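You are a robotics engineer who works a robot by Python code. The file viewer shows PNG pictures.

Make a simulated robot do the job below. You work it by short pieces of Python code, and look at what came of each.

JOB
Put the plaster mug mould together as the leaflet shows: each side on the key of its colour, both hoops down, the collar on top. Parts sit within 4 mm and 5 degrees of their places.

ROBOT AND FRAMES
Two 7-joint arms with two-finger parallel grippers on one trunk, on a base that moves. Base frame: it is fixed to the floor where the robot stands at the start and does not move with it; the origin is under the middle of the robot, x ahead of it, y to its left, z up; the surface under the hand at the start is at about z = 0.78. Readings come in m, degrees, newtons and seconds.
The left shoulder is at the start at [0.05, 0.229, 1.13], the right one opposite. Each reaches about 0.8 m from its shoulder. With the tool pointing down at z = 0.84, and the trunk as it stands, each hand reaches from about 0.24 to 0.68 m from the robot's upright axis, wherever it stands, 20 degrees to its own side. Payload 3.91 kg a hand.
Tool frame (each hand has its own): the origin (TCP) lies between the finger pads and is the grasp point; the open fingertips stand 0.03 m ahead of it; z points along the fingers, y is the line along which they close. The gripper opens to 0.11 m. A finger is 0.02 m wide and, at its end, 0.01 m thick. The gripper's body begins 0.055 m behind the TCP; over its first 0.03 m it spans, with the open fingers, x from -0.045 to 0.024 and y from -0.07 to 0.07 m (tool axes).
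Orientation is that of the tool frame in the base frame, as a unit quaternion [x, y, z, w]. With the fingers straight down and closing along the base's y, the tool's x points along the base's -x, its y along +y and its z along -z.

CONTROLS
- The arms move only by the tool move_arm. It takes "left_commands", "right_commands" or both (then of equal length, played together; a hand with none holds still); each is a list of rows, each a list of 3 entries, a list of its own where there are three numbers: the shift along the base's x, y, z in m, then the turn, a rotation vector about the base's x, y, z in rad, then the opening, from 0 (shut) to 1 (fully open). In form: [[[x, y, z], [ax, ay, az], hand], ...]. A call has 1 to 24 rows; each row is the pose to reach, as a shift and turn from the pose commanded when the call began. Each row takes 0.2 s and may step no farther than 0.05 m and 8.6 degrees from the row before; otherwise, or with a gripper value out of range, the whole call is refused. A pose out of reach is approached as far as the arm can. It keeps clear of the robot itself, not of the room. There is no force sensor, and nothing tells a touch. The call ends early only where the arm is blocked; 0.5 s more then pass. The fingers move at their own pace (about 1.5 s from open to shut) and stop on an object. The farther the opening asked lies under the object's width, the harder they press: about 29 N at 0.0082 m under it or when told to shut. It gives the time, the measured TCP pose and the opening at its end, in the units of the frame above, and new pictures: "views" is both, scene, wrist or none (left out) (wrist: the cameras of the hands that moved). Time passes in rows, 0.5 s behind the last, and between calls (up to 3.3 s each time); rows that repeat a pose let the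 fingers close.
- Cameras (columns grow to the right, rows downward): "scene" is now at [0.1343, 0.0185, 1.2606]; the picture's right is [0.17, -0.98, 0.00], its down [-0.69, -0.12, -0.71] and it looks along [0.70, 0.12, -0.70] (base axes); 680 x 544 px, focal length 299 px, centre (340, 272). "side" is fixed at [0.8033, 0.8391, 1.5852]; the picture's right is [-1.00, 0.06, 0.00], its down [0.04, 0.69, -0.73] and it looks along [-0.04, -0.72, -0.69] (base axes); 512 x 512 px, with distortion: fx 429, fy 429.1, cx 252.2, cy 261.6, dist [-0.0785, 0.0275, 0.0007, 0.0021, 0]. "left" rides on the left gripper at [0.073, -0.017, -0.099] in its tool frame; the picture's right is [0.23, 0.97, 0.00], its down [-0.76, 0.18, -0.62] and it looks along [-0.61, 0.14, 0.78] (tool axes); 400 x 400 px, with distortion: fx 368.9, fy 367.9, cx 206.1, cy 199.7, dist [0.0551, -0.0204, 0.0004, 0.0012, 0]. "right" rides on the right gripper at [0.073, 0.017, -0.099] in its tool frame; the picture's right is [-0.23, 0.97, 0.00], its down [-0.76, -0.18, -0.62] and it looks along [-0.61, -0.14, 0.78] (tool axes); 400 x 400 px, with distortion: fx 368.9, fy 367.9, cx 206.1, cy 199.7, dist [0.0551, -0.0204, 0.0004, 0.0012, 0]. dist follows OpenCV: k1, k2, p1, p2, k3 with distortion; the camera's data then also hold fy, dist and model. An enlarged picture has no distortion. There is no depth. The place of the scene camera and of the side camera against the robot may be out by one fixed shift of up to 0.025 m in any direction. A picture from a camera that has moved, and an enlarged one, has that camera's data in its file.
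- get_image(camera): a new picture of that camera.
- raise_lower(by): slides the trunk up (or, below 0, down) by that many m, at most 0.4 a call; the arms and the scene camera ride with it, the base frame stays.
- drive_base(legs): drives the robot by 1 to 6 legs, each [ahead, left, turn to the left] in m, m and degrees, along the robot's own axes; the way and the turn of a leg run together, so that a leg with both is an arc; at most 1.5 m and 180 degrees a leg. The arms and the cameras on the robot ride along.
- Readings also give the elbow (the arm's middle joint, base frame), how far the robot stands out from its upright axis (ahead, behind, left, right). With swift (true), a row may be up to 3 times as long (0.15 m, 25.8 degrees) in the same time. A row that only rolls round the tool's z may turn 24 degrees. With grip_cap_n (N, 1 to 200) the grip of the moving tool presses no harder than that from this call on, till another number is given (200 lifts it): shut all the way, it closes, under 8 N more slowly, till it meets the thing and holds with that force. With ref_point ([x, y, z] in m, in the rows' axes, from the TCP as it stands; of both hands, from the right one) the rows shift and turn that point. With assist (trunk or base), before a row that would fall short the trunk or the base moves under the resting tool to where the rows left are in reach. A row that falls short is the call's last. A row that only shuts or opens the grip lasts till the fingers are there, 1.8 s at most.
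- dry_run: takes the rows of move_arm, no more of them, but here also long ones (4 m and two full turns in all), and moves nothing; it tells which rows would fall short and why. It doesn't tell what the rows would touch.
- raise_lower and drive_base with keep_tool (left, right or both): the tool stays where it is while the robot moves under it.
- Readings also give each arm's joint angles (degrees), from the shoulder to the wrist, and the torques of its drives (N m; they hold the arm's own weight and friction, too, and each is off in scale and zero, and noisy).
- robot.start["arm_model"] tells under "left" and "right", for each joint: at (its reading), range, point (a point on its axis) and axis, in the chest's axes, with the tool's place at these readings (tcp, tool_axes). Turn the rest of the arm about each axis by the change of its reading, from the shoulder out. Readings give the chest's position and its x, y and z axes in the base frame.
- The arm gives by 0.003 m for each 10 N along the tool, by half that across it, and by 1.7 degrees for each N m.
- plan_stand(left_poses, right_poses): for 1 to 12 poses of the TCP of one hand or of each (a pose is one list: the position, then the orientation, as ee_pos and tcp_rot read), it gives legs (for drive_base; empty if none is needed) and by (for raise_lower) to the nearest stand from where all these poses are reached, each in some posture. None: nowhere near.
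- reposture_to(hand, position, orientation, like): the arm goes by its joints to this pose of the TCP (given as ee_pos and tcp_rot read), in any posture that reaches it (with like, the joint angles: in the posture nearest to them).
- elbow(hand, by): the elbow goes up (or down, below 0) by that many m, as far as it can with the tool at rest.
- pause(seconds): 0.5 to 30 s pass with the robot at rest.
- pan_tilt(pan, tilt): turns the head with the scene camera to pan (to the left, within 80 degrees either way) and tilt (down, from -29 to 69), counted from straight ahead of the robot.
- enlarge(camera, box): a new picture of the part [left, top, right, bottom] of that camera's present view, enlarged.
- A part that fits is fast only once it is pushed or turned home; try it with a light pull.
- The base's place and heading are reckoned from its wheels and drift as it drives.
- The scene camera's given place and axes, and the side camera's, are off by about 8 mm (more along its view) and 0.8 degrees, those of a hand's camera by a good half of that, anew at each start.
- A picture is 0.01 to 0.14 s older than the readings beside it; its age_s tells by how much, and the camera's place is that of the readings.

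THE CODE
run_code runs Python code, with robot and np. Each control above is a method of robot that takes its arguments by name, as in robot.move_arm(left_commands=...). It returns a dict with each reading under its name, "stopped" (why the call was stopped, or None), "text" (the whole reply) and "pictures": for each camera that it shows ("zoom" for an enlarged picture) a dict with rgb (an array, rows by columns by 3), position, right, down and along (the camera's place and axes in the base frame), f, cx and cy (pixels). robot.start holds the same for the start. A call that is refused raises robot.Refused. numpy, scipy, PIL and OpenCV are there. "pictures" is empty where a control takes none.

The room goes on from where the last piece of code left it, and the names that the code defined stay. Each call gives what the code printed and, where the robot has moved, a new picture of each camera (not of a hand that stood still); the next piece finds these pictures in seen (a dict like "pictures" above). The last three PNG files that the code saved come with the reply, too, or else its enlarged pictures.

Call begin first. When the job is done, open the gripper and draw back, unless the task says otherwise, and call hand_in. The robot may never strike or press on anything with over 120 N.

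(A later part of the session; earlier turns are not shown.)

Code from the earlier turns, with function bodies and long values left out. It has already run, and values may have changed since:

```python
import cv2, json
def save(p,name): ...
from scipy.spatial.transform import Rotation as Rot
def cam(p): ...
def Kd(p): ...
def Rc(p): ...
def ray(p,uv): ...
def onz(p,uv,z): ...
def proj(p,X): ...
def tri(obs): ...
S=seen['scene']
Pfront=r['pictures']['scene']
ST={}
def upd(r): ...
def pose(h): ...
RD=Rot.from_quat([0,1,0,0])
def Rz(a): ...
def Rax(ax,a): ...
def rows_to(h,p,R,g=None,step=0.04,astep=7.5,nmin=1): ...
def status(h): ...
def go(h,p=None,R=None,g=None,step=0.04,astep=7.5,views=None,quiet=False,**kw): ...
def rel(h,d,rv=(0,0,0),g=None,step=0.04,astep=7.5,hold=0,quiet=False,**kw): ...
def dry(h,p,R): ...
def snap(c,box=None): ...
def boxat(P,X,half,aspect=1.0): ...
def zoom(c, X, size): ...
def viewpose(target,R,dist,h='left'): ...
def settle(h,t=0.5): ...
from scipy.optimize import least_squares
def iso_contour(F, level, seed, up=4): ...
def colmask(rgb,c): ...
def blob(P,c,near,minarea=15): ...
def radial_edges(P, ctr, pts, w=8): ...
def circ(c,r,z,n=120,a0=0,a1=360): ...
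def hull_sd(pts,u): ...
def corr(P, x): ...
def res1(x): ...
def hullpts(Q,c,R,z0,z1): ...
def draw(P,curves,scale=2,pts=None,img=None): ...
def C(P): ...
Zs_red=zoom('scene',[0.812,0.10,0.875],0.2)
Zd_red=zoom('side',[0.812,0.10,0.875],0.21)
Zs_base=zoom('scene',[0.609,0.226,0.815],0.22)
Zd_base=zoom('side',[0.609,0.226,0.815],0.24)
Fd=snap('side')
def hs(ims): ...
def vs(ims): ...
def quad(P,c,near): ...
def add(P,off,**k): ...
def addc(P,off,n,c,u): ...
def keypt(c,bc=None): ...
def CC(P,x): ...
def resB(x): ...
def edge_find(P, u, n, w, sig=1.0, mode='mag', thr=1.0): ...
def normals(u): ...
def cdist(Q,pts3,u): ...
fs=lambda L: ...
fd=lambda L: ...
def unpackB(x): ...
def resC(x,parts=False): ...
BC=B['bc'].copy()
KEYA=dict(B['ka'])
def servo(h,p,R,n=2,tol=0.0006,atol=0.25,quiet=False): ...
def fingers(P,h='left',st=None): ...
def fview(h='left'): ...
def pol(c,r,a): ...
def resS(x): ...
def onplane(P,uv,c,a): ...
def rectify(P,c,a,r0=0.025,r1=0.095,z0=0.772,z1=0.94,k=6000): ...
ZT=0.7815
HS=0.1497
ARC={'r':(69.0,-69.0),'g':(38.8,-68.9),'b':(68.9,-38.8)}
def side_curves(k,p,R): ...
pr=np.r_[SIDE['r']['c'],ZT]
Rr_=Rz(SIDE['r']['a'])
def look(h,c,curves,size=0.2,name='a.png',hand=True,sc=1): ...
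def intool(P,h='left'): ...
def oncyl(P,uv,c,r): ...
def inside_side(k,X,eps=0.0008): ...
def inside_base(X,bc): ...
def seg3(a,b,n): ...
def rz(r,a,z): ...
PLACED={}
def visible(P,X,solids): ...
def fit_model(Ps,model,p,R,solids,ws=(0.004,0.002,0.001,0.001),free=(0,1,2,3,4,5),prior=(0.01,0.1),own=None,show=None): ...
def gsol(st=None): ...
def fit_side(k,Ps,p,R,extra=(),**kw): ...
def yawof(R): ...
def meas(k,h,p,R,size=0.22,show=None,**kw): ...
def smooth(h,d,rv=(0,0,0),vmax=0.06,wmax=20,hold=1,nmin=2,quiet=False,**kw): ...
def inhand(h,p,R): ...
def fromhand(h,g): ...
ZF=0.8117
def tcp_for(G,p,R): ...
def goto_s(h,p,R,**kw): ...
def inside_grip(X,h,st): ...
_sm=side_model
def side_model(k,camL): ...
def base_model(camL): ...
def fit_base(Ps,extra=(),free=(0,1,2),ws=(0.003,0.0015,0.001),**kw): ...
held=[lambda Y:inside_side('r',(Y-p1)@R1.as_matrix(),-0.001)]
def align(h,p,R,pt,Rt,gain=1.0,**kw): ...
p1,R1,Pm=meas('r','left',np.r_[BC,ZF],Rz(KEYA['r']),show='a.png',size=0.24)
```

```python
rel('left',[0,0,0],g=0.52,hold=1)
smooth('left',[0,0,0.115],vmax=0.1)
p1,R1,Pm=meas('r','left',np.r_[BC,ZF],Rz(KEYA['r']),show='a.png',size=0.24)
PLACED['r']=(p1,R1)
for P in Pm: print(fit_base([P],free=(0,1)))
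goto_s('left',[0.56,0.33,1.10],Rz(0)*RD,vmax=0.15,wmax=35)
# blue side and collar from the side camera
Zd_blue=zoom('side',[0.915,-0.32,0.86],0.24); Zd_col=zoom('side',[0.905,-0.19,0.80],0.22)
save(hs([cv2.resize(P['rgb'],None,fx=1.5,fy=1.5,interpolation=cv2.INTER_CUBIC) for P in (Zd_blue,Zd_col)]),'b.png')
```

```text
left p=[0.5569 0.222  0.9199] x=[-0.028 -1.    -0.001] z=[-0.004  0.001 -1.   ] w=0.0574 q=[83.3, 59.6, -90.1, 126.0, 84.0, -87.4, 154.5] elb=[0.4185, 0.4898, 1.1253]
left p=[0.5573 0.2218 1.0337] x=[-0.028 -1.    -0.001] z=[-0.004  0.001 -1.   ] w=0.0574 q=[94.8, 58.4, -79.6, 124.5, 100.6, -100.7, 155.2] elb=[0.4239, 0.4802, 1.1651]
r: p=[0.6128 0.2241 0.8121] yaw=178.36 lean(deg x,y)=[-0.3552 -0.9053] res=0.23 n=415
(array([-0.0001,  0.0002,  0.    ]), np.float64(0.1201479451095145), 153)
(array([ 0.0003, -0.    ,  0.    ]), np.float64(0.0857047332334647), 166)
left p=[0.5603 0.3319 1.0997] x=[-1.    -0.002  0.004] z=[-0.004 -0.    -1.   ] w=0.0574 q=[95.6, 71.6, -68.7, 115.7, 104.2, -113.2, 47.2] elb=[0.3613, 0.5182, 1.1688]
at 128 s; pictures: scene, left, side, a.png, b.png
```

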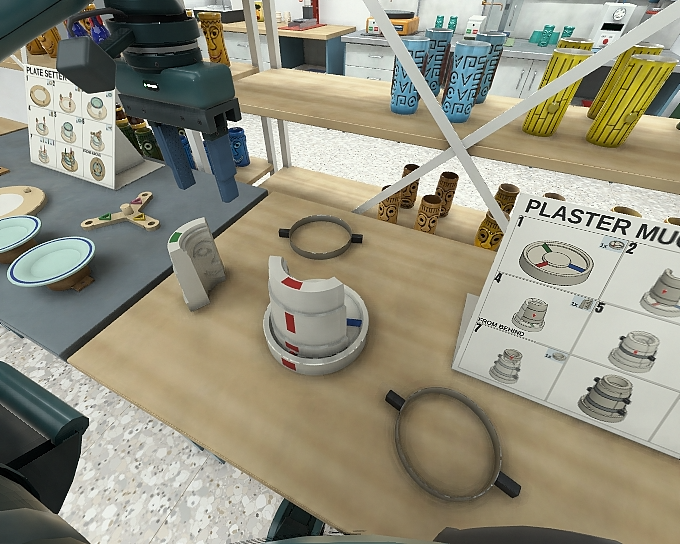

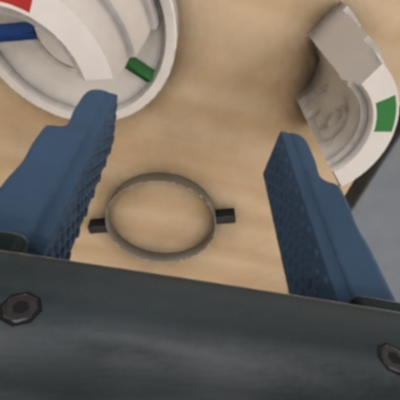

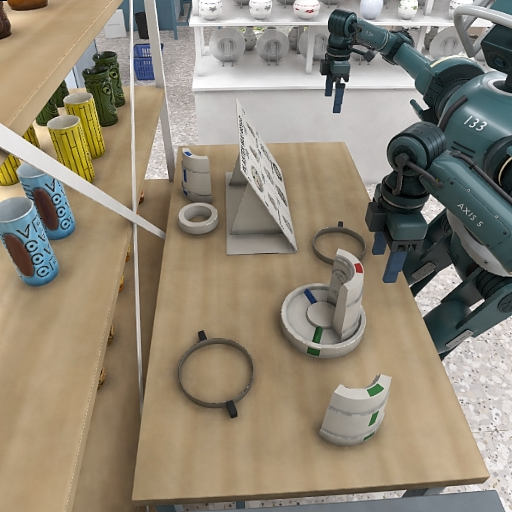

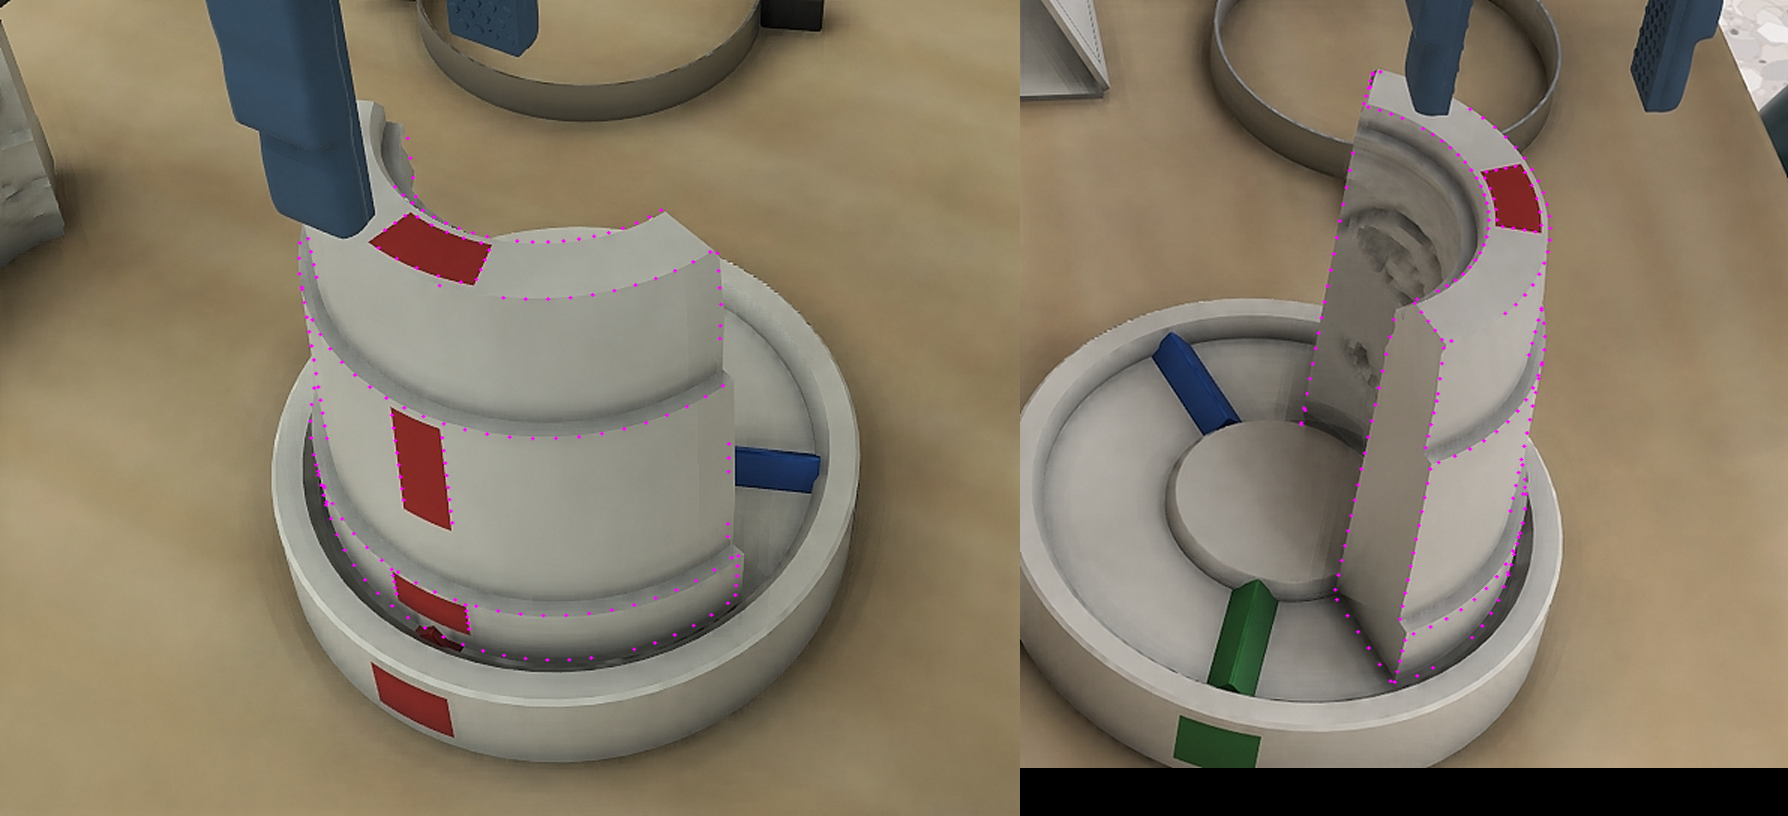

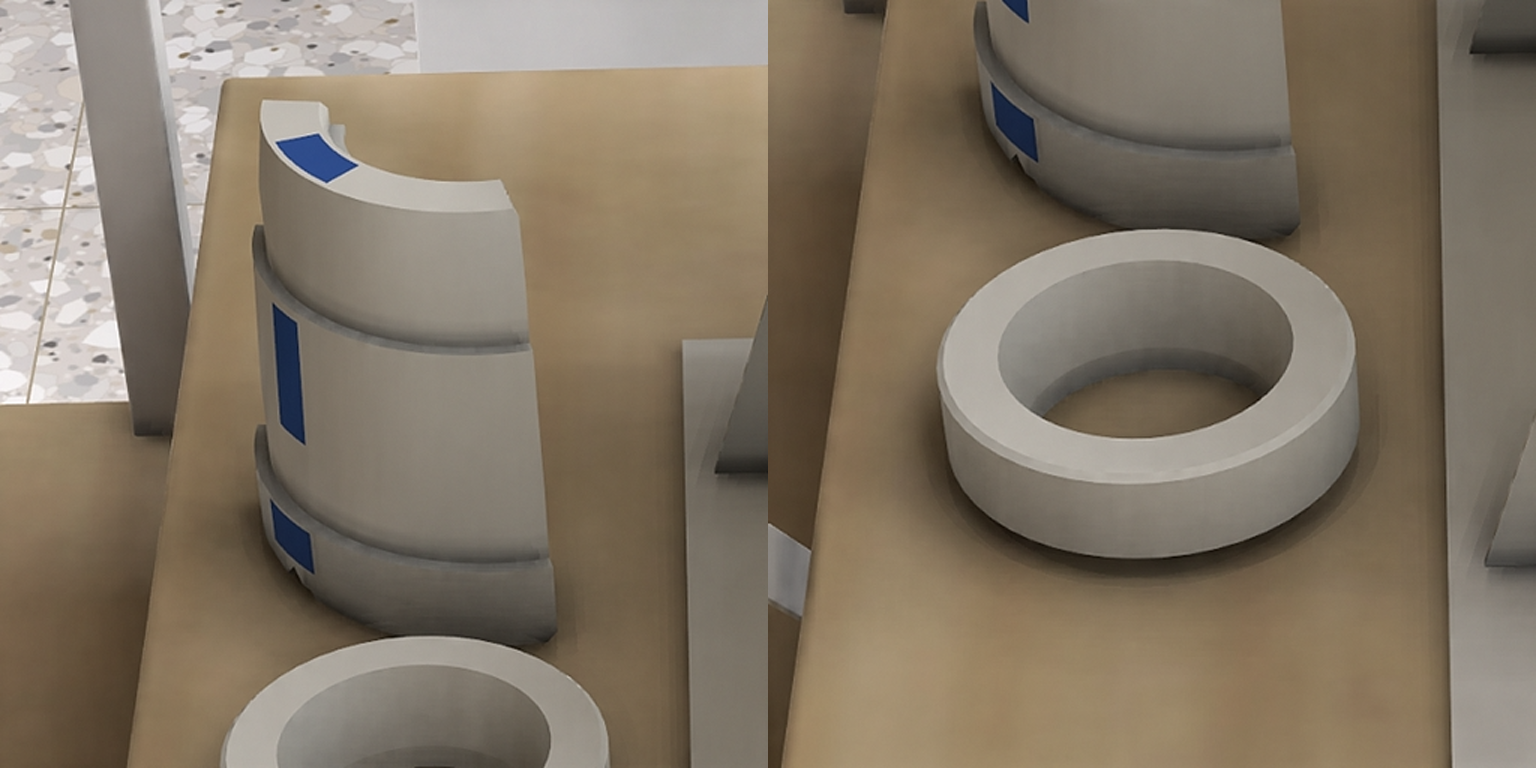

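```python
PLACED['r']=(np.r_[BC+[0,-0.0003],ZF],Rz(178.5))
Q=C(Zd_blue)
tops=onz(Q,np.array([(262,100),(322,102),(500,180),(517,212),(275,144),(319,133),(358,166),(329,183)])/1.5-0.17,ZT+HS); print(tops)
ARC['g']=(39.5,-69.8);ARC['b']=(69.8,-39.5)
def rs(x):
    c=x[:2];a=x[2]
    M=[pol(c,0.0655,a-38.8),pol(c,0.0468,a-38.8),pol(c,0.0468,a+68.9),pol(c,0.0655,a+68.9),pol(c,0.0628,a-14),pol(c,0.0493,a-14),pol(c,0.0493,a+14),pol(c,0.0628,a+14)]
    return (np.array(M)-tops[:,:2]).ravel()*1000
s=least_squares(rs,[0.9,-0.35,40]);print(s.x,np.std(s.fun))
pb,Rb=fit_side('b',[Zd_blue],np.r_[s.x[:2],ZT],Rz(s.x[2]),free=(0,1,5),show='a.png')
Q=C(Zd_col)
f=lambda L:(np.array(L,float)-[768,0])/1.5-0.17
uo=f([(937,372),(1356,350),(1150,483)]);ui=f([(998,360),(1294,345),(1148,260),(1145,438)]);ub=f([(1150,558)]);ut=f([(1160,229)])
def rc(x):
    c=x[:2]
    return np.r_[cdist(Q,circ(c,x[2],x[4]-0.0016),uo),cdist(Q,circ(c,x[3],x[4]),ui),cdist(Q,circ(c,x[2],ZT+0.009),ub),cdist(Q,circ(c,x[2]-0.0015,x[4]),ut)]
s=least_squares(rc,[0.905,-0.19,0.057,0.04,0.82],x_scale=0.001);print('collar',s.x,s.fun); COL=s.x.copy()
Ds=C(Fd); S0=dict(S);S0['cam']='scene';S0=C(S0); Pf=dict(Pfront);Pf['cam']='scene';Pf=C(Pf)
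print('leaflet top-left',tri([(S0,(419,122)),(Ds,(241,174))]))
print('leaflet top-right',tri([(S0,(654,138)),(Ds,(236,98))]))
print('leaflet foot',onz(S0,[(398,268),(602,295)],ZT),onz(Ds,[(227,253),(297,251),(226,172)],ZT))
print('table',onz(Ds,[(178,147),(344,142),(490,477),(132,500)],ZT))
print('brace',tri([(Pf,(307,327)),(Ds,(134,214))]))
def onx(P,uv,x):
    v=ray(P,uv); o=np.array(P['position']); return o+v*((x-o[0])/v[:,0:1])
print(onx(Pf,[(307,327),(200,324),(500,326),(300,199),(587,42),(550,330),(240,397)],1.02))
print(onx(Ds,[(158,80),(170,175),(0,127),(165,235)],1.02))
```

```text
[[ 0.9574 -0.3511  0.9312]
 [ 0.9386 -0.3491  0.9312]
 [ 0.8819 -0.2986  0.9312]
 [ 0.8763 -0.2794  0.9312]
 [ 0.9515 -0.3234  0.9312]
 [ 0.9384 -0.3296  0.9312]
 [ 0.9254 -0.3089  0.9312]
 [ 0.9337 -0.299   0.9312]]
[ 0.8917 -0.3447 33.3855] 0.6827029311939807
b: p=[ 0.8926 -0.3466  0.7815] yaw=34.74 lean(deg x,y)=[0. 0.] res=0.31 n=245
collar [ 0.9114 -0.1651  0.058   0.041   0.8183] [ 0.0875 -0.1506 -0.3492 -0.1594  0.0594 -0.3618  0.4903  0.0015  0.5025]
leaflet top-left (array([ 0.7892, -0.0254,  1.0405]), [np.float64(0.004378702103407229), np.float64(0.004378702103407257)])
leaflet top-right (array([ 0.7898, -0.448 ,  1.0446]), [np.float64(0.0006471012432095614), np.float64(0.000647101243209729)])
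leaflet foot [[ 0.6426 -0.0303  0.7815]
 [ 0.6401 -0.4525  0.7815]] [[ 0.829  -0.0328  0.7815]
 [ 0.6362 -0.0323  0.7815]
 [ 0.8288 -0.4494  0.7815]]
table [[ 1.0088 -0.6364  0.7815]
 [ 0.3729 -0.6501  0.7815]
 [ 0.3651  0.5862  0.7815]
 [ 1.      0.5894  0.7815]]
brace (array([1.0231, 0.0893, 1.0133]), [np.float64(0.0008705885776059365), np.float64(0.0008705885776060695)])
[[ 1.02    0.0894  1.0136]
 [ 1.02    0.4064  1.0203]
 [ 1.02   -0.4861  1.0215]
 [ 1.02    0.1055  1.3843]
 [ 1.02   -0.6321  1.7825]
 [ 1.02   -0.6374  1.0102]
 [ 1.02    0.2991  0.7844]]
[[ 1.02   -0.4492  1.1039]
 [ 1.02   -0.4334  0.7855]
 [ 1.02    0.47    1.401 ]
 [ 1.02   -0.1831  0.7278]]
at 128 s; pictures: a.png
```

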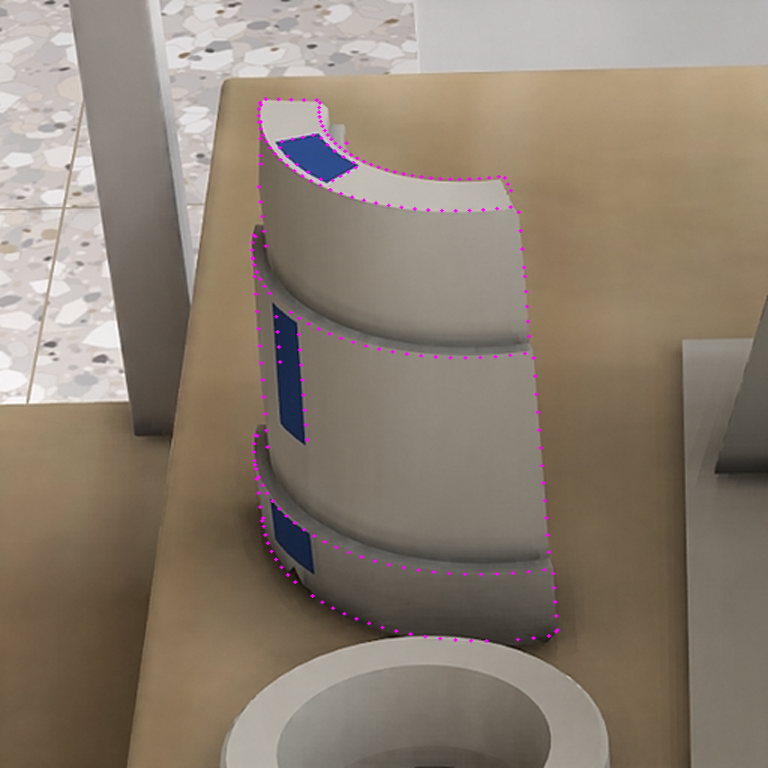

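```python
r=upd(robot.raise_lower(by=0.13)); print(r['text'])
def lookR(direction,roll=0,h='left'):
    # tool orientation whose camera looks along direction (yaw, pitch down)
    yaw,pitch=direction
    return Rz(yaw)*Rax([0,1,0],-(61-pitch))*RD
Rt=lookR((-135,35)); pt=[0.50,0.33,1.16]
print(dry('left',pt,Rt))
go('left',pt,Rt); settle('left')
Pb3=snap('left')
def grid(P,pts,sc=2):
    im=cv2.resize(P['rgb'],None,fx=sc,fy=sc,interpolation=cv2.INTER_CUBIC)
    for X,lab in pts:
        u=proj(C(P),X)[0]*sc
        if abs(u).max()<3000:
            cv2.circle(im,(int(u[0]),int(u[1])),3,(255,0,0),-1); cv2.putText(im,lab,(int(u[0])+3,int(u[1])),0,0.4,(255,255,0),1)
    return im
ax=np.array(ST['robot x, y, heading'][:2])
pts=[([ax[0]+x,ax[1]+yv,0.77],f'{x},{yv}') for x in(-0.1,0,0.1) for yv in(-0.2,-0.1,0,0.1,0.2)]
Pd=snap('side')
save(hs([grid(Pb3,pts),grid(Pd,pts,3)[300:1100,1000:]]),'a.png')
for hand,p,yaw in [('left',[0.9274,-0.3054,0.891],-40),('right',[0.9274,-0.3054,0.891],-40)]:
    q=(Rz(yaw)*RD).as_quat().tolist()
    print(hand,robot.plan_stand(**{hand+'_poses':[p+q,[p[0],p[1],1.2]+q]})['text'])
```

```text
time_s: 130.4
left_ee_pos: [0.5607, 0.3308, 1.2287]
left_tcp_rot: [-0.001, 1.0, 0.0, -0.002]
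left_grip_width: 0.0574
left_joint angles: [99.1, 71.8, -72.4, 115.7, 105.0, -112.4, 47.1]
left_joint torques: [7.26, -2.45, 5.1, -2.4, 0.17, -0.21, 0.07]
left_elbow: [0.3584, 0.5205, 1.3014]
right_ee_pos: [0.5101, -0.3693, 1.2112]
right_tcp_rot: [-0.002, 1.0, 0.001, 0.0]
right_grip_width: 0.1102
right_joint angles: [99.9, 86.7, -73.4, 124.2, -73.9, 111.4, -139.4]
right_joint torques: [6.98, -1.92, 5.76, -1.6, 0.15, 0.1, 0.08]
right_elbow: [0.2887, -0.5341, 1.2875]
trunk travel left (down, up): [-0.497, 0.006]
robot x, y, heading: [0.1992, -0.0006, 0.3]
stands out: [0.413, 0.295, 0.584, 0.6]
chest position: [0.1992, 0.0012, 1.2762]
chest axes: [[1.0, 0.0047, -0.0002], [-0.0047, 1.0, 0.0], [0.0002, 0.0, 1.0]]
head pan, tilt: [24.9, 45.1]
every row is in reach
left p=[0.4997 0.3296 1.1633] x=[ 0.643  0.628 -0.439] z=[-0.312 -0.308 -0.899] w=0.0574 q=[79.0, 83.0, -67.3, 116.9, 120.6, -104.9, -95.8] elb=[0.3066, 0.5369, 1.2716]
left legs: [[0.6, -0.975, 0.0]]
by: 0.0
right legs: None
by: None
at 135 s; pictures: scene, right, left, side, a.png
```

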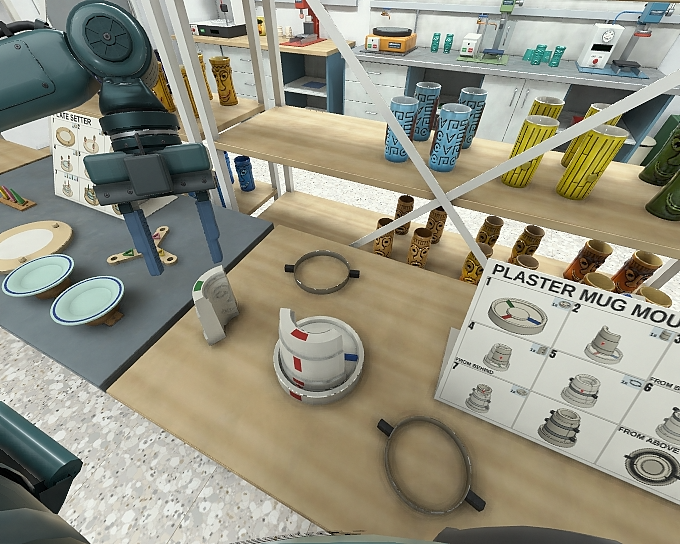

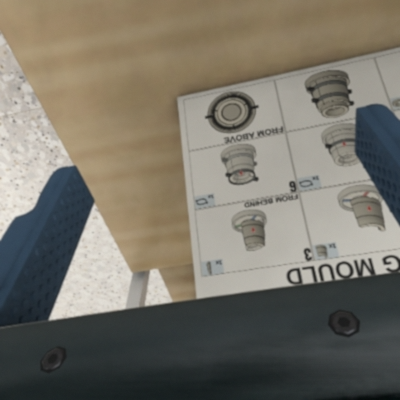

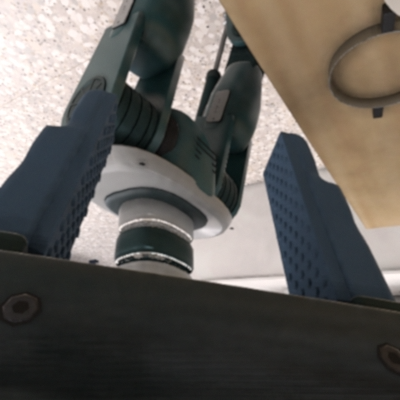

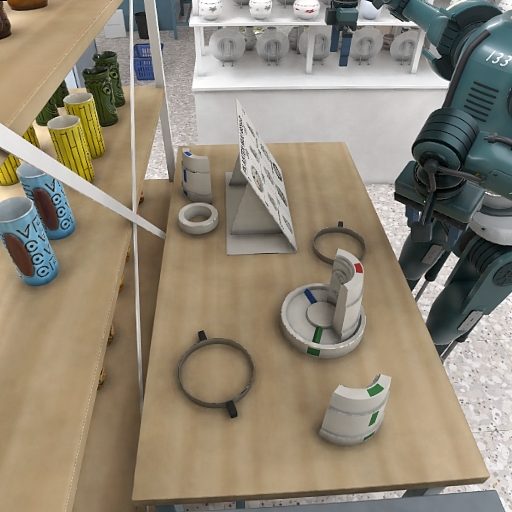

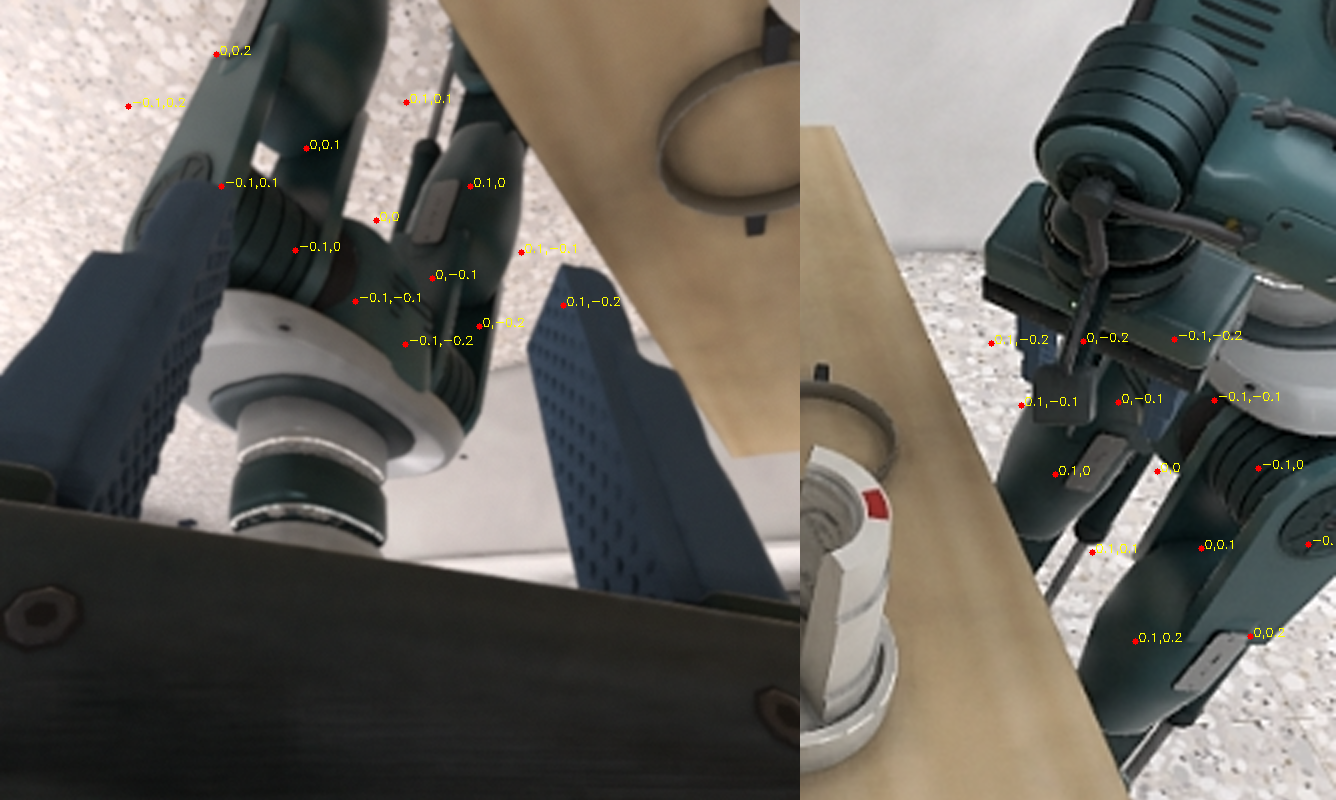

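```python
AM=robot.start['arm_model']
def rodr(a,t):
    K=np.array([[0,-a[2],a[1]],[a[2],0,-a[0]],[-a[1],a[0],0]]); return np.eye(3)+np.sin(t)*K+(1-np.cos(t))*K@K
AMn={h:dict(at=np.array(m['at']),rng=np.array(m['range']),pt=np.array(m['point']),ax=np.array(m['axis'])/np.linalg.norm(m['axis'],axis=1,keepdims=True),tcp=np.array(m['tcp']),T=np.array(m['tool_axes']).T) for h,m in AM.items()}
def fk(h,q):
    m=AMn[h];R=np.eye(3);t=np.zeros(3);pts=[];axs=[]
    for i in range(7):
        pts.append(R@m['pt'][i]+t);axs.append(R@m['ax'][i])
        Ri=rodr(m['ax'][i],np.radians(q[i]-m['at'][i]));t=t+R@(m['pt'][i]-Ri@m['pt'][i]);R=R@Ri
    return R@m['tcp']+t,R@m['T'],np.array(pts),np.array(axs)
def chest():
    return np.array(ST['chest position']),np.array(ST['chest axes']).T
cp,cR=chest(); t,T,pts,axs=fk('left',ST['left_joint angles']); print(cp+cR@t,pose('left')[0],cp+cR@pts[3],ST['left_elbow'])
print([ (q4,round(np.linalg.norm(np.subtract(*fk('left',[90,50,-80,q4,90,-90,0])[2][[5,1]])),4)) for q4 in (2,10,20,30,40,50,60)])
def sd_box(X,lo,hi):
    d=np.maximum(np.array(lo)-X,X-np.array(hi)); return np.linalg.norm(np.maximum(d,0),axis=-1)+np.minimum(d.max(-1),0)
la=np.array([0.638,0,0.7815]);lb=np.array([0.792,0,1.045]);lu=(lb-la)/np.linalg.norm(lb-la);LM=np.stack([lu,[0,1,0],np.cross(lu,[0,1,0])],1)
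def obst(X,mould=True):
    d={}
    d['board']=sd_box((X-la)@LM,[0,-0.452,-0.004],[np.linalg.norm(lb-la),-0.025,0.004])
    d['gusset']=np.minimum(sd_box(X,[0.72,-0.11,0.78],[0.815,-0.07,0.96]),sd_box(X,[0.72,-0.41,0.78],[0.815,-0.37,0.96]))
    d['shelf']=sd_box(X,[1.015,-0.66,0],[1.45,0.85,2])
    d['table']=sd_box(X,[0.365,-0.65,0.68],[1.01,0.59,0.7815])
    if mould:
        r=np.hypot(X[:,0]-BC[0],X[:,1]-BC[1])-0.075;z=X[:,2]-0.963;d['mould']=np.hypot(np.maximum(r,0),np.maximum(z,0))+np.minimum(np.maximum(r,z),0)
    return d
def hand_spheres(p,M):
    L=[(0,y_,z_,0.03) for y_ in(-0.045,-0.02,0.02,0.045) for z_ in(-0.075,-0.095)]+[(0.083,0,-0.112,0.036),(-0.025,0,-0.08,0.028),(0,0,-0.135,0.047),(0,0,-0.19,0.058)]
    L=np.array(L); return p+L[:,:3]@M.T,L[:,3]
def arm_spheres(S_,E,W):
    t=np.linspace(0,1,8)[:,None]
    return np.r_[S_+(E-S_)*t[2:],E+(W-E)*t],np.r_[[0.068]*6,[0.068,0.062,0.055,0.052,0.05,0.048,0.048,0.05]]
def clear(X,r,**kw):
    d=obst(X,**kw); k=min(d,key=lambda k:(d[k]-r).min()); return (d[k]-r).min(),k
LU,LF=0.31,0.297
def elbow_circle(S_,W,n=36):
    v=W-S_;D_=np.linalg.norm(v)
    if D_>0.598: return None
    v/=D_;a=(LU**2-LF**2+D_**2)/(2*D_);rr=np.sqrt(LU**2-a*a)
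    up=np.array([0,0,1.])-v*v[2];up/=np.linalg.norm(up);lf=np.cross(up,v)
    ph=np.radians(np.arange(-20,131,15))
    return ph,S_+a*v+rr*(np.cos(ph)[:,None]*up+np.sin(ph)[:,None]*lf)
def search(grips,shoulders):
    out=[]
    for lab,p,R in grips:
        M=R.as_matrix();W=p-0.19*M[:,2];c0=clear(*hand_spheres(p,M))
        if c0[0]<0.005: continue
        for S_ in shoulders:
            e=elbow_circle(np.array(S_),W)
            if e is None: continue
            best=max(((clear(*arm_spheres(np.array(S_),E,W)),np.degrees(ph)) for ph,E in zip(*e)),key=lambda t:t[0][0])
            out.append((min(c0[0],best[0][0]),lab,np.round(S_,2).tolist(),round(np.linalg.norm(W-S_),3),'hand',round(c0[0],3),c0[1],'arm',round(best[0][0],3),best[0][1],round(best[1])))
    out.sort(key=lambda t:-t[0]); return out
sh=[(0.34,yv,z) for yv in np.arange(-0.35,0.35,0.05) for z in(1.05,1.13,1.2,1.27)]
gb=[(('blue',t),np.array([0.9274,-0.3054,0.891]),Rz(-40.2)*Rax([0,1,0],-t)*RD) for t in(0,8,15,22)]
for o in search(gb,sh)[:6]: print(o)
gc=[(('col',a,t,fl),np.r_[pol(COL[:2],0.0495,a),0.797+0.03*np.cos(np.radians(t))],Rz(a-90)*Rax([0,1,0],-t)*Rz(fl)*RD) for a in(15,30,45,60) for t in(30,40,50,60) for fl in(0,180)]
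for o in search(gc,sh)[:8]: print(o)
```

```text
[0.4998 0.331  1.1614] [0.4995 0.3301 1.1632] [0.3025 0.5362 1.2732] [0.302, 0.5339, 1.2735]
[(2, np.float64(0.6106)), (10, np.float64(0.6111)), (20, np.float64(0.6077)), (30, np.float64(0.5996)), (40, np.float64(0.5869)), (50, np.float64(0.5698)), (60, np.float64(0.5483))]
(np.float64(0.03652689368787712), ('blue', 8), [0.34, -0.35, 1.2], np.float64(0.583), 'hand', np.float64(0.037), 'shelf', 'arm', np.float64(0.037), 'board', -5)
(np.float64(0.03652689368787712), ('blue', 8), [0.34, -0.3, 1.2], np.float64(0.58), 'hand', np.float64(0.037), 'shelf', 'arm', np.float64(0.038), 'board', -5)
(np.float64(0.03652689368787712), ('blue', 8), [0.34, -0.25, 1.2], np.float64(0.581), 'hand', np.float64(0.037), 'shelf', 'arm', np.float64(0.038), 'board', -5)
(np.float64(0.03531489087258853), ('blue', 8), [0.34, -0.2, 1.2], np.float64(0.587), 'hand', np.float64(0.037), 'shelf', 'arm', np.float64(0.035), 'board', 10)
(np.float64(0.034234612956199936), ('blue', 15), [0.34, -0.3, 1.27], np.float64(0.584), 'hand', np.float64(0.039), 'board', 'arm', np.float64(0.034), 'board', -5)
(np.float64(0.03419334754192602), ('blue', 15), [0.34, -0.25, 1.27], np.float64(0.584), 'hand', np.float64(0.039), 'board', 'arm', np.float64(0.034), 'board', -5)
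(np.float64(0.020849364905389158), ('col', 30, 60, 180), [0.34, -0.0, 1.05], np.float64(0.551), 'hand', np.float64(0.021), 'table', 'arm', np.float64(0.023), 'board', 55)
(np.float64(0.020849364905389158), ('col', 30, 60, 180), [0.34, 0.05, 1.05], np.float64(0.553), 'hand', np.float64(0.021), 'table', 'arm', np.float64(0.022), 'board', 40)
(np.float64(0.020849364905389158), ('col', 30, 60, 180), [0.34, 0.05, 1.13], np.float64(0.579), 'hand', np.float64(0.021), 'table', 'arm', np.float64(0.023), 'mould', 70)
(np.float64(0.020849364905389158), ('col', 30, 60, 180), [0.34, 0.1, 1.05], np.float64(0.56), 'hand', np.float64(0.021), 'table', 'arm', np.float64(0.03), 'board', 40)
(np.float64(0.020849364905389158), ('col', 30, 60, 180), [0.34, 0.1, 1.13], np.float64(0.585), 'hand', np.float64(0.021), 'table', 'arm', np.float64(0.026), 'board', 55)
(np.float64(0.020849364905389158), ('col', 30, 60, 180), [0.34, 0.15, 1.05], np.float64(0.57), 'hand', np.float64(0.021), 'table', 'arm', np.float64(0.025), 'board', 25)
(np.float64(0.020849364905389158), ('col', 30, 60, 180), [0.34, 0.15, 1.13], np.float64(0.596), 'hand', np.float64(0.021), 'table', 'arm', np.float64(0.023), 'board', 40)
(np.float64(0.020849364905389158), ('col', 30, 60, 180), [0.34, 0.2, 1.05], np.float64(0.585), 'hand', np.float64(0.021), 'table', 'arm', np.float64(0.023), 'board', 10)
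at 135 s; pictures: none, as the robot has not moved
```

```python
sh2=[(xv,-0.70,z) for xv in np.arange(0.6,0.91,0.05) for z in(1.13,1.2,1.27)]
for o in search(gb,sh2)[:5]: print(o)
gc2=[(('col',a,t,fl),np.r_[pol(COL[:2],0.0495,a),0.797+0.03*np.cos(np.radians(t))],Rz(a-90)*Rax([0,1,0],-t)*Rz(fl)*RD) for a in(-90,-110,-70) for t in(0,) for fl in(0,180)]
for o in search(gc2,sh2)[:6]: print(o)
go('left',[0.52,0.30,1.2],RD)
r=upd(robot.pan_tilt(pan=-65,tilt=40)); Pr1=snap('scene')
pts=[([x,yv,0],f'{x},{yv}') for x in(0,0.4,0.8,1.2) for yv in(-0.6,-0.9,-1.2,-1.5)]
save(grid(Pr1,pts,1),'a.png')
r=upd(robot.pan_tilt(pan=-40,tilt=30)); Pr2=snap('scene'); save(grid(Pr2,pts,1),'b.png')
Pd=snap('side'); save(grid(Pd,pts,2)[:500],'c.png')
```

```text
(np.float64(0.03887351232483836), ('blue', 15), [0.6, -0.7, 1.13], np.float64(0.519), 'hand', np.float64(0.039), 'board', 'arm', np.float64(0.05), 'board', -20)
(np.float64(0.03887351232483836), ('blue', 15), [0.6, -0.7, 1.2], np.float64(0.531), 'hand', np.float64(0.039), 'board', 'arm', np.float64(0.05), 'board', -20)
(np.float64(0.03887351232483836), ('blue', 15), [0.6, -0.7, 1.27], np.float64(0.551), 'hand', np.float64(0.039), 'board', 'arm', np.float64(0.05), 'board', -20)
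(np.float64(0.03887351232483836), ('blue', 15), [0.65, -0.7, 1.13], np.float64(0.492), 'hand', np.float64(0.039), 'board', 'arm', np.float64(0.05), 'board', -20)
(np.float64(0.03887351232483836), ('blue', 15), [0.65, -0.7, 1.2], np.float64(0.505), 'hand', np.float64(0.039), 'board', 'arm', np.float64(0.05), 'board', -20)
(np.float64(0.0449369250907296), ('col', -90, 0, 180), [0.7, -0.7, 1.13], np.float64(0.541), 'hand', np.float64(0.045), 'board', 'arm', np.float64(0.054), 'shelf', -20)
(np.float64(0.0449369250907296), ('col', -90, 0, 180), [0.7, -0.7, 1.2], np.float64(0.56), 'hand', np.float64(0.045), 'board', 'arm', np.float64(0.054), 'shelf', -20)
(np.float64(0.0449369250907296), ('col', -90, 0, 180), [0.7, -0.7, 1.27], np.float64(0.587), 'hand', np.float64(0.045), 'board', 'arm', np.float64(0.053), 'board', -20)
(np.float64(0.0449369250907296), ('col', -90, 0, 180), [0.75, -0.7, 1.13], np.float64(0.524), 'hand', np.float64(0.045), 'board', 'arm', np.float64(0.054), 'shelf', -20)
(np.float64(0.0449369250907296), ('col', -90, 0, 180), [0.75, -0.7, 1.2], np.float64(0.543), 'hand', np.float64(0.045), 'board', 'arm', np.float64(0.054), 'shelf', -20)
(np.float64(0.0449369250907296), ('col', -90, 0, 180), [0.75, -0.7, 1.27], np.float64(0.571), 'hand', np.float64(0.045), 'board', 'arm', np.float64(0.054), 'shelf', -20)
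left p=[0.5215 0.3001 1.1988] x=[-1.    -0.004 -0.004] z=[ 0.004  0.004 -1.   ] w=0.0574 q=[93.5, 74.8, -69.9, 128.6, 105.6, -107.4, 56.3] elb=[0.3434, 0.5254, 1.2905]
at 143 s; pictures: scene, left, side, a.png, b.png, c.png
```

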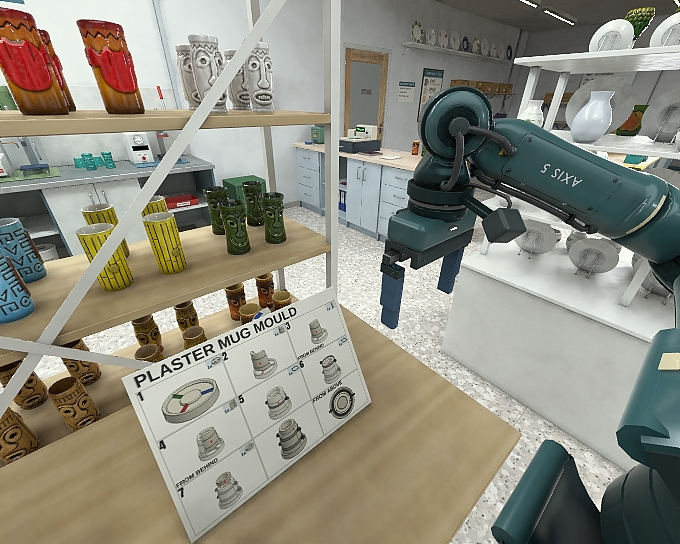

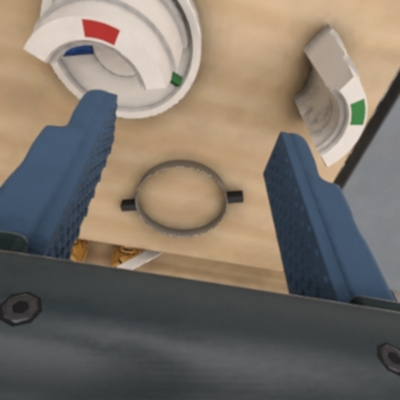

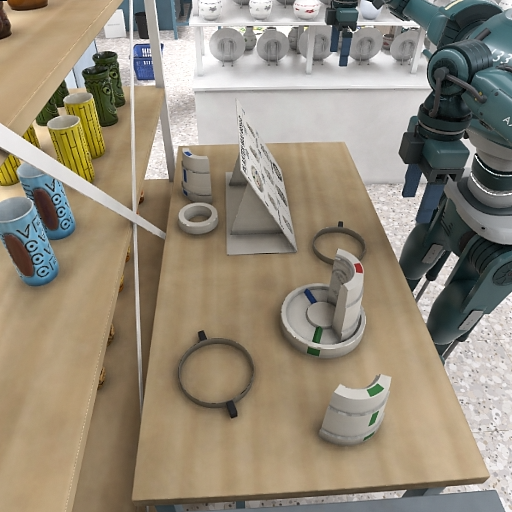

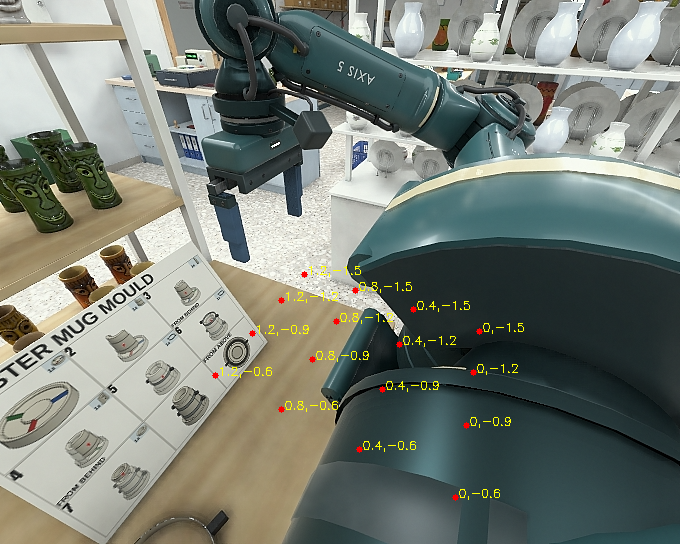

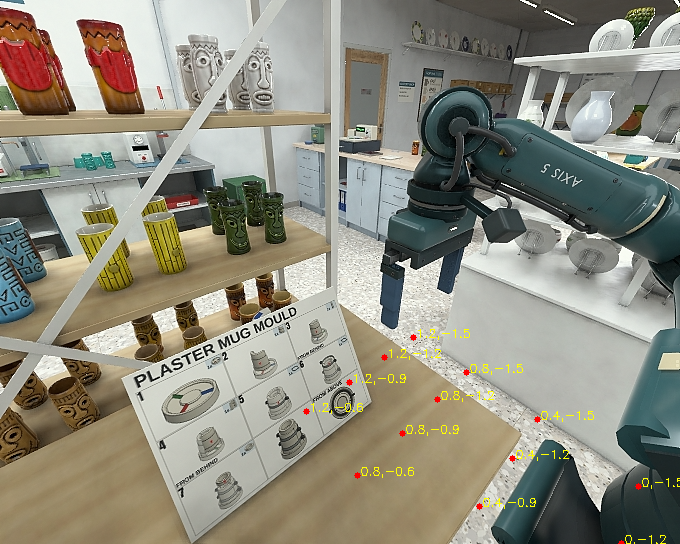

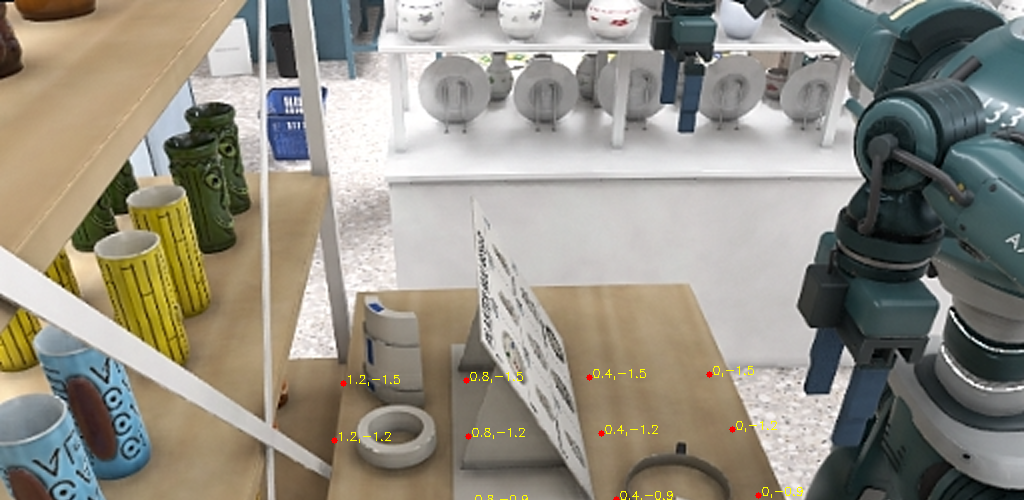

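```python
def rob(v):
    x,yv,hd=ST['robot x, y, heading']; return np.r_[np.array([x,yv])+Rz(hd).apply([v[0],v[1],0])[:2],v[2]]
print(dry('right',rob([0.35,-0.17,1.17]),RD)); go('right',rob([0.35,-0.17,1.17]),RD)
print(dry('left',rob([0.20,0.52,1.15]),Rz(20)*RD)); go('left',rob([0.20,0.52,1.15]),Rz(20)*RD)
print(ST['stands out'])
print('leg foot',onz(S0,[(535,510),(212,440)],0))
upd(robot.pan_tilt(pan=0,tilt=45))
r=upd(robot.drive_base(legs=[[-0.15,0,0],[0,-0.99,0]])); print(r['text'])
```

```text
every row is in reach
right p=[ 0.5499 -0.1661  1.1692] x=[-1.    -0.002 -0.   ] z=[ 0.  0. -1.] w=0.1102 q=[94.3, 49.2, -77.5, 124.9, -78.5, 101.3, -102.8] elb=[0.4689, -0.4482, 1.2976]
every row is in reach
left p=[0.3961 0.5221 1.1477] x=[-0.94  -0.341  0.006] z=[-0.006 -0.003 -1.   ] w=0.0574 q=[88.6, 121.5, -77.1, 121.2, 97.0, -99.9, 20.1] elb=[0.1031, 0.5026, 1.2871]
[0.396, 0.295, 0.582, 0.515]
leg foot [[ 0.4041 -0.6033  0.    ]
 [ 0.4093  0.5429  0.    ]]
time_s: 158.0
left_ee_pos: [0.2495, -0.4631, 1.1484]
left_tcp_rot: [-0.18, 0.984, 0.0, -0.003]
left_grip_width: 0.0574
left_joint angles: [88.5, 121.4, -76.9, 121.4, 97.0, -100.0, 20.8]
left_joint torques: [-0.55, 0.26, 4.62, -0.9, 0.02, -0.1, 0.03]
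left_elbow: [-0.0435, -0.4818, 1.2837]
right_ee_pos: [0.4078, -1.1505, 1.1702]
right_tcp_rot: [-0.005, 1.0, 0.0, 0.0]
right_grip_width: 0.1102
right_joint angles: [94.5, 49.3, -77.7, 125.0, -78.5, 101.1, -102.9]
right_joint torques: [10.98, -0.26, 5.97, -1.29, 0.05, 0.02, 0.04]
right_elbow: [0.3259, -1.4323, 1.2975]
trunk travel left (down, up): [-0.497, 0.006]
robot x, y, heading: [0.0559, -0.9854, 0.4]
stands out: [0.396, 0.295, 0.581, 0.515]
chest position: [0.0545, -0.9851, 1.2779]
chest axes: [[0.9999, 0.0106, 0.0], [-0.0106, 0.9999, -0.0004], [0.0, 0.0004, 1.0]]
head pan, tilt: [0.0, 45.0]
at 158 s; pictures: scene, right, left, side
```

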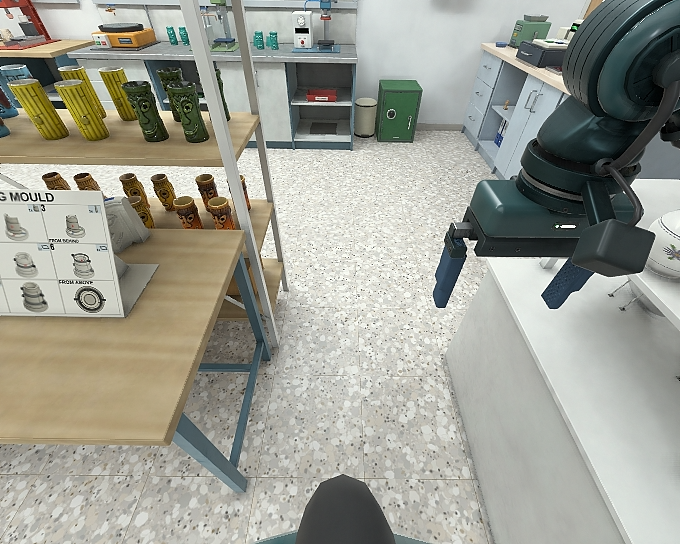

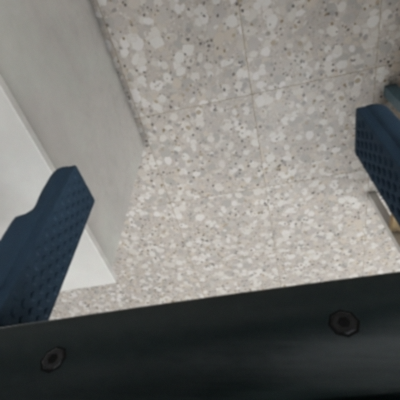

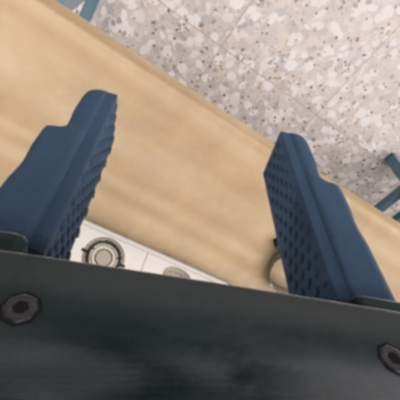

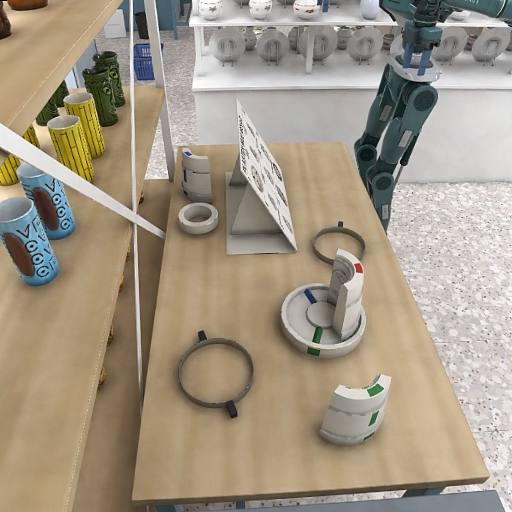

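```python
P=snap('scene');Q=C(P)
print('table end',onz(Q,[(167,442),(243,231)],ZT))
print('legs',onz(Q,[(247,490),(270,360),(280,347)],0))
print('counter foot',onz(Q,[(446,360),(492,540)],0))
print('leaflet',onz(Q,[(125,317),(159,265)],ZT))
print('counter top',onx(Q,[(487,268)],1.0))
r=upd(robot.pan_tilt(pan=-25,tilt=25)); save(snap('scene'),'a.png')
```

```text
table end [[ 0.3616 -0.6728  0.7815]
 [ 0.9972 -0.6577  0.7815]]
legs [[ 0.4145 -0.6441  0.    ]
 [ 0.9548 -0.6351  0.    ]
 [ 1.0304 -0.6742  0.    ]]
counter foot [[ 0.9712 -1.5332  0.    ]
 [ 0.2841 -1.5288  0.    ]]
leaflet [[ 0.639  -0.4507  0.7815]
 [ 0.8272 -0.4522  0.7815]]
counter top [[ 1.     -1.5286  0.6268]]
at 159 s; pictures: scene, side, a.png
```

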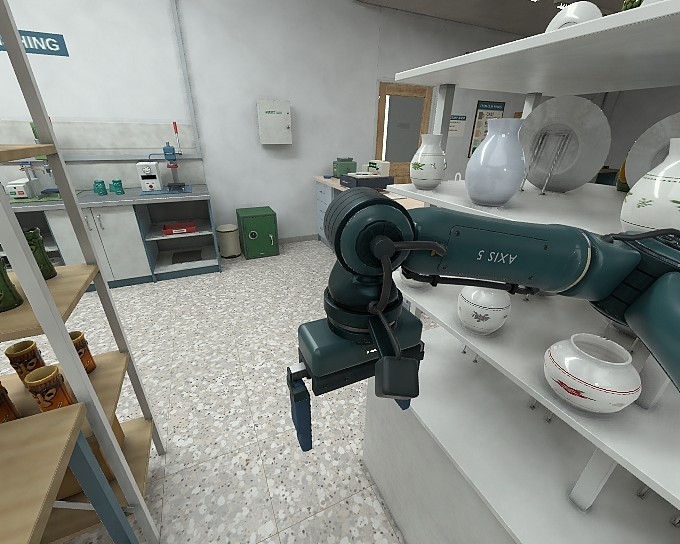

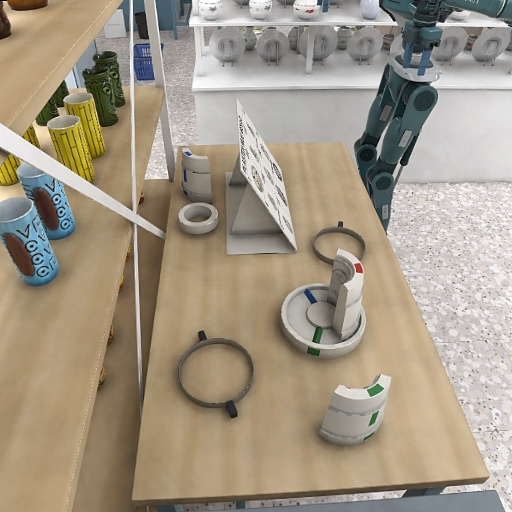

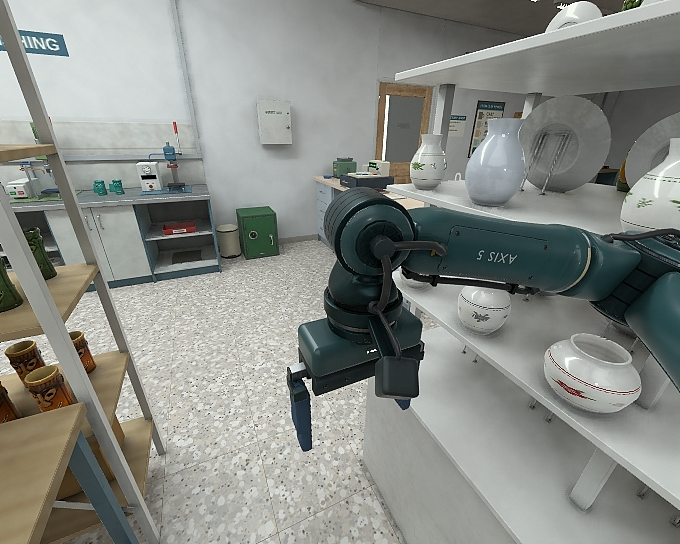

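```python
upd(robot.pan_tilt(pan=20,tilt=40))
r=upd(robot.elbow(hand='right',by=0.2)); print(r['stopped'],status('right'),ST['stands out'])
```

```text
None right p=[ 0.4069 -1.1509  1.1699] x=[-1.   -0.01 -0.  ] z=[ 0.  0. -1.] w=0.1102 q=[149.8, 33.0, -141.9, 125.0, -52.0, 59.9, -121.6] elb=[0.2568, -1.3704, 1.4981] [0.398, 0.295, 0.58, 0.459]
at 163 s; pictures: scene, side
```

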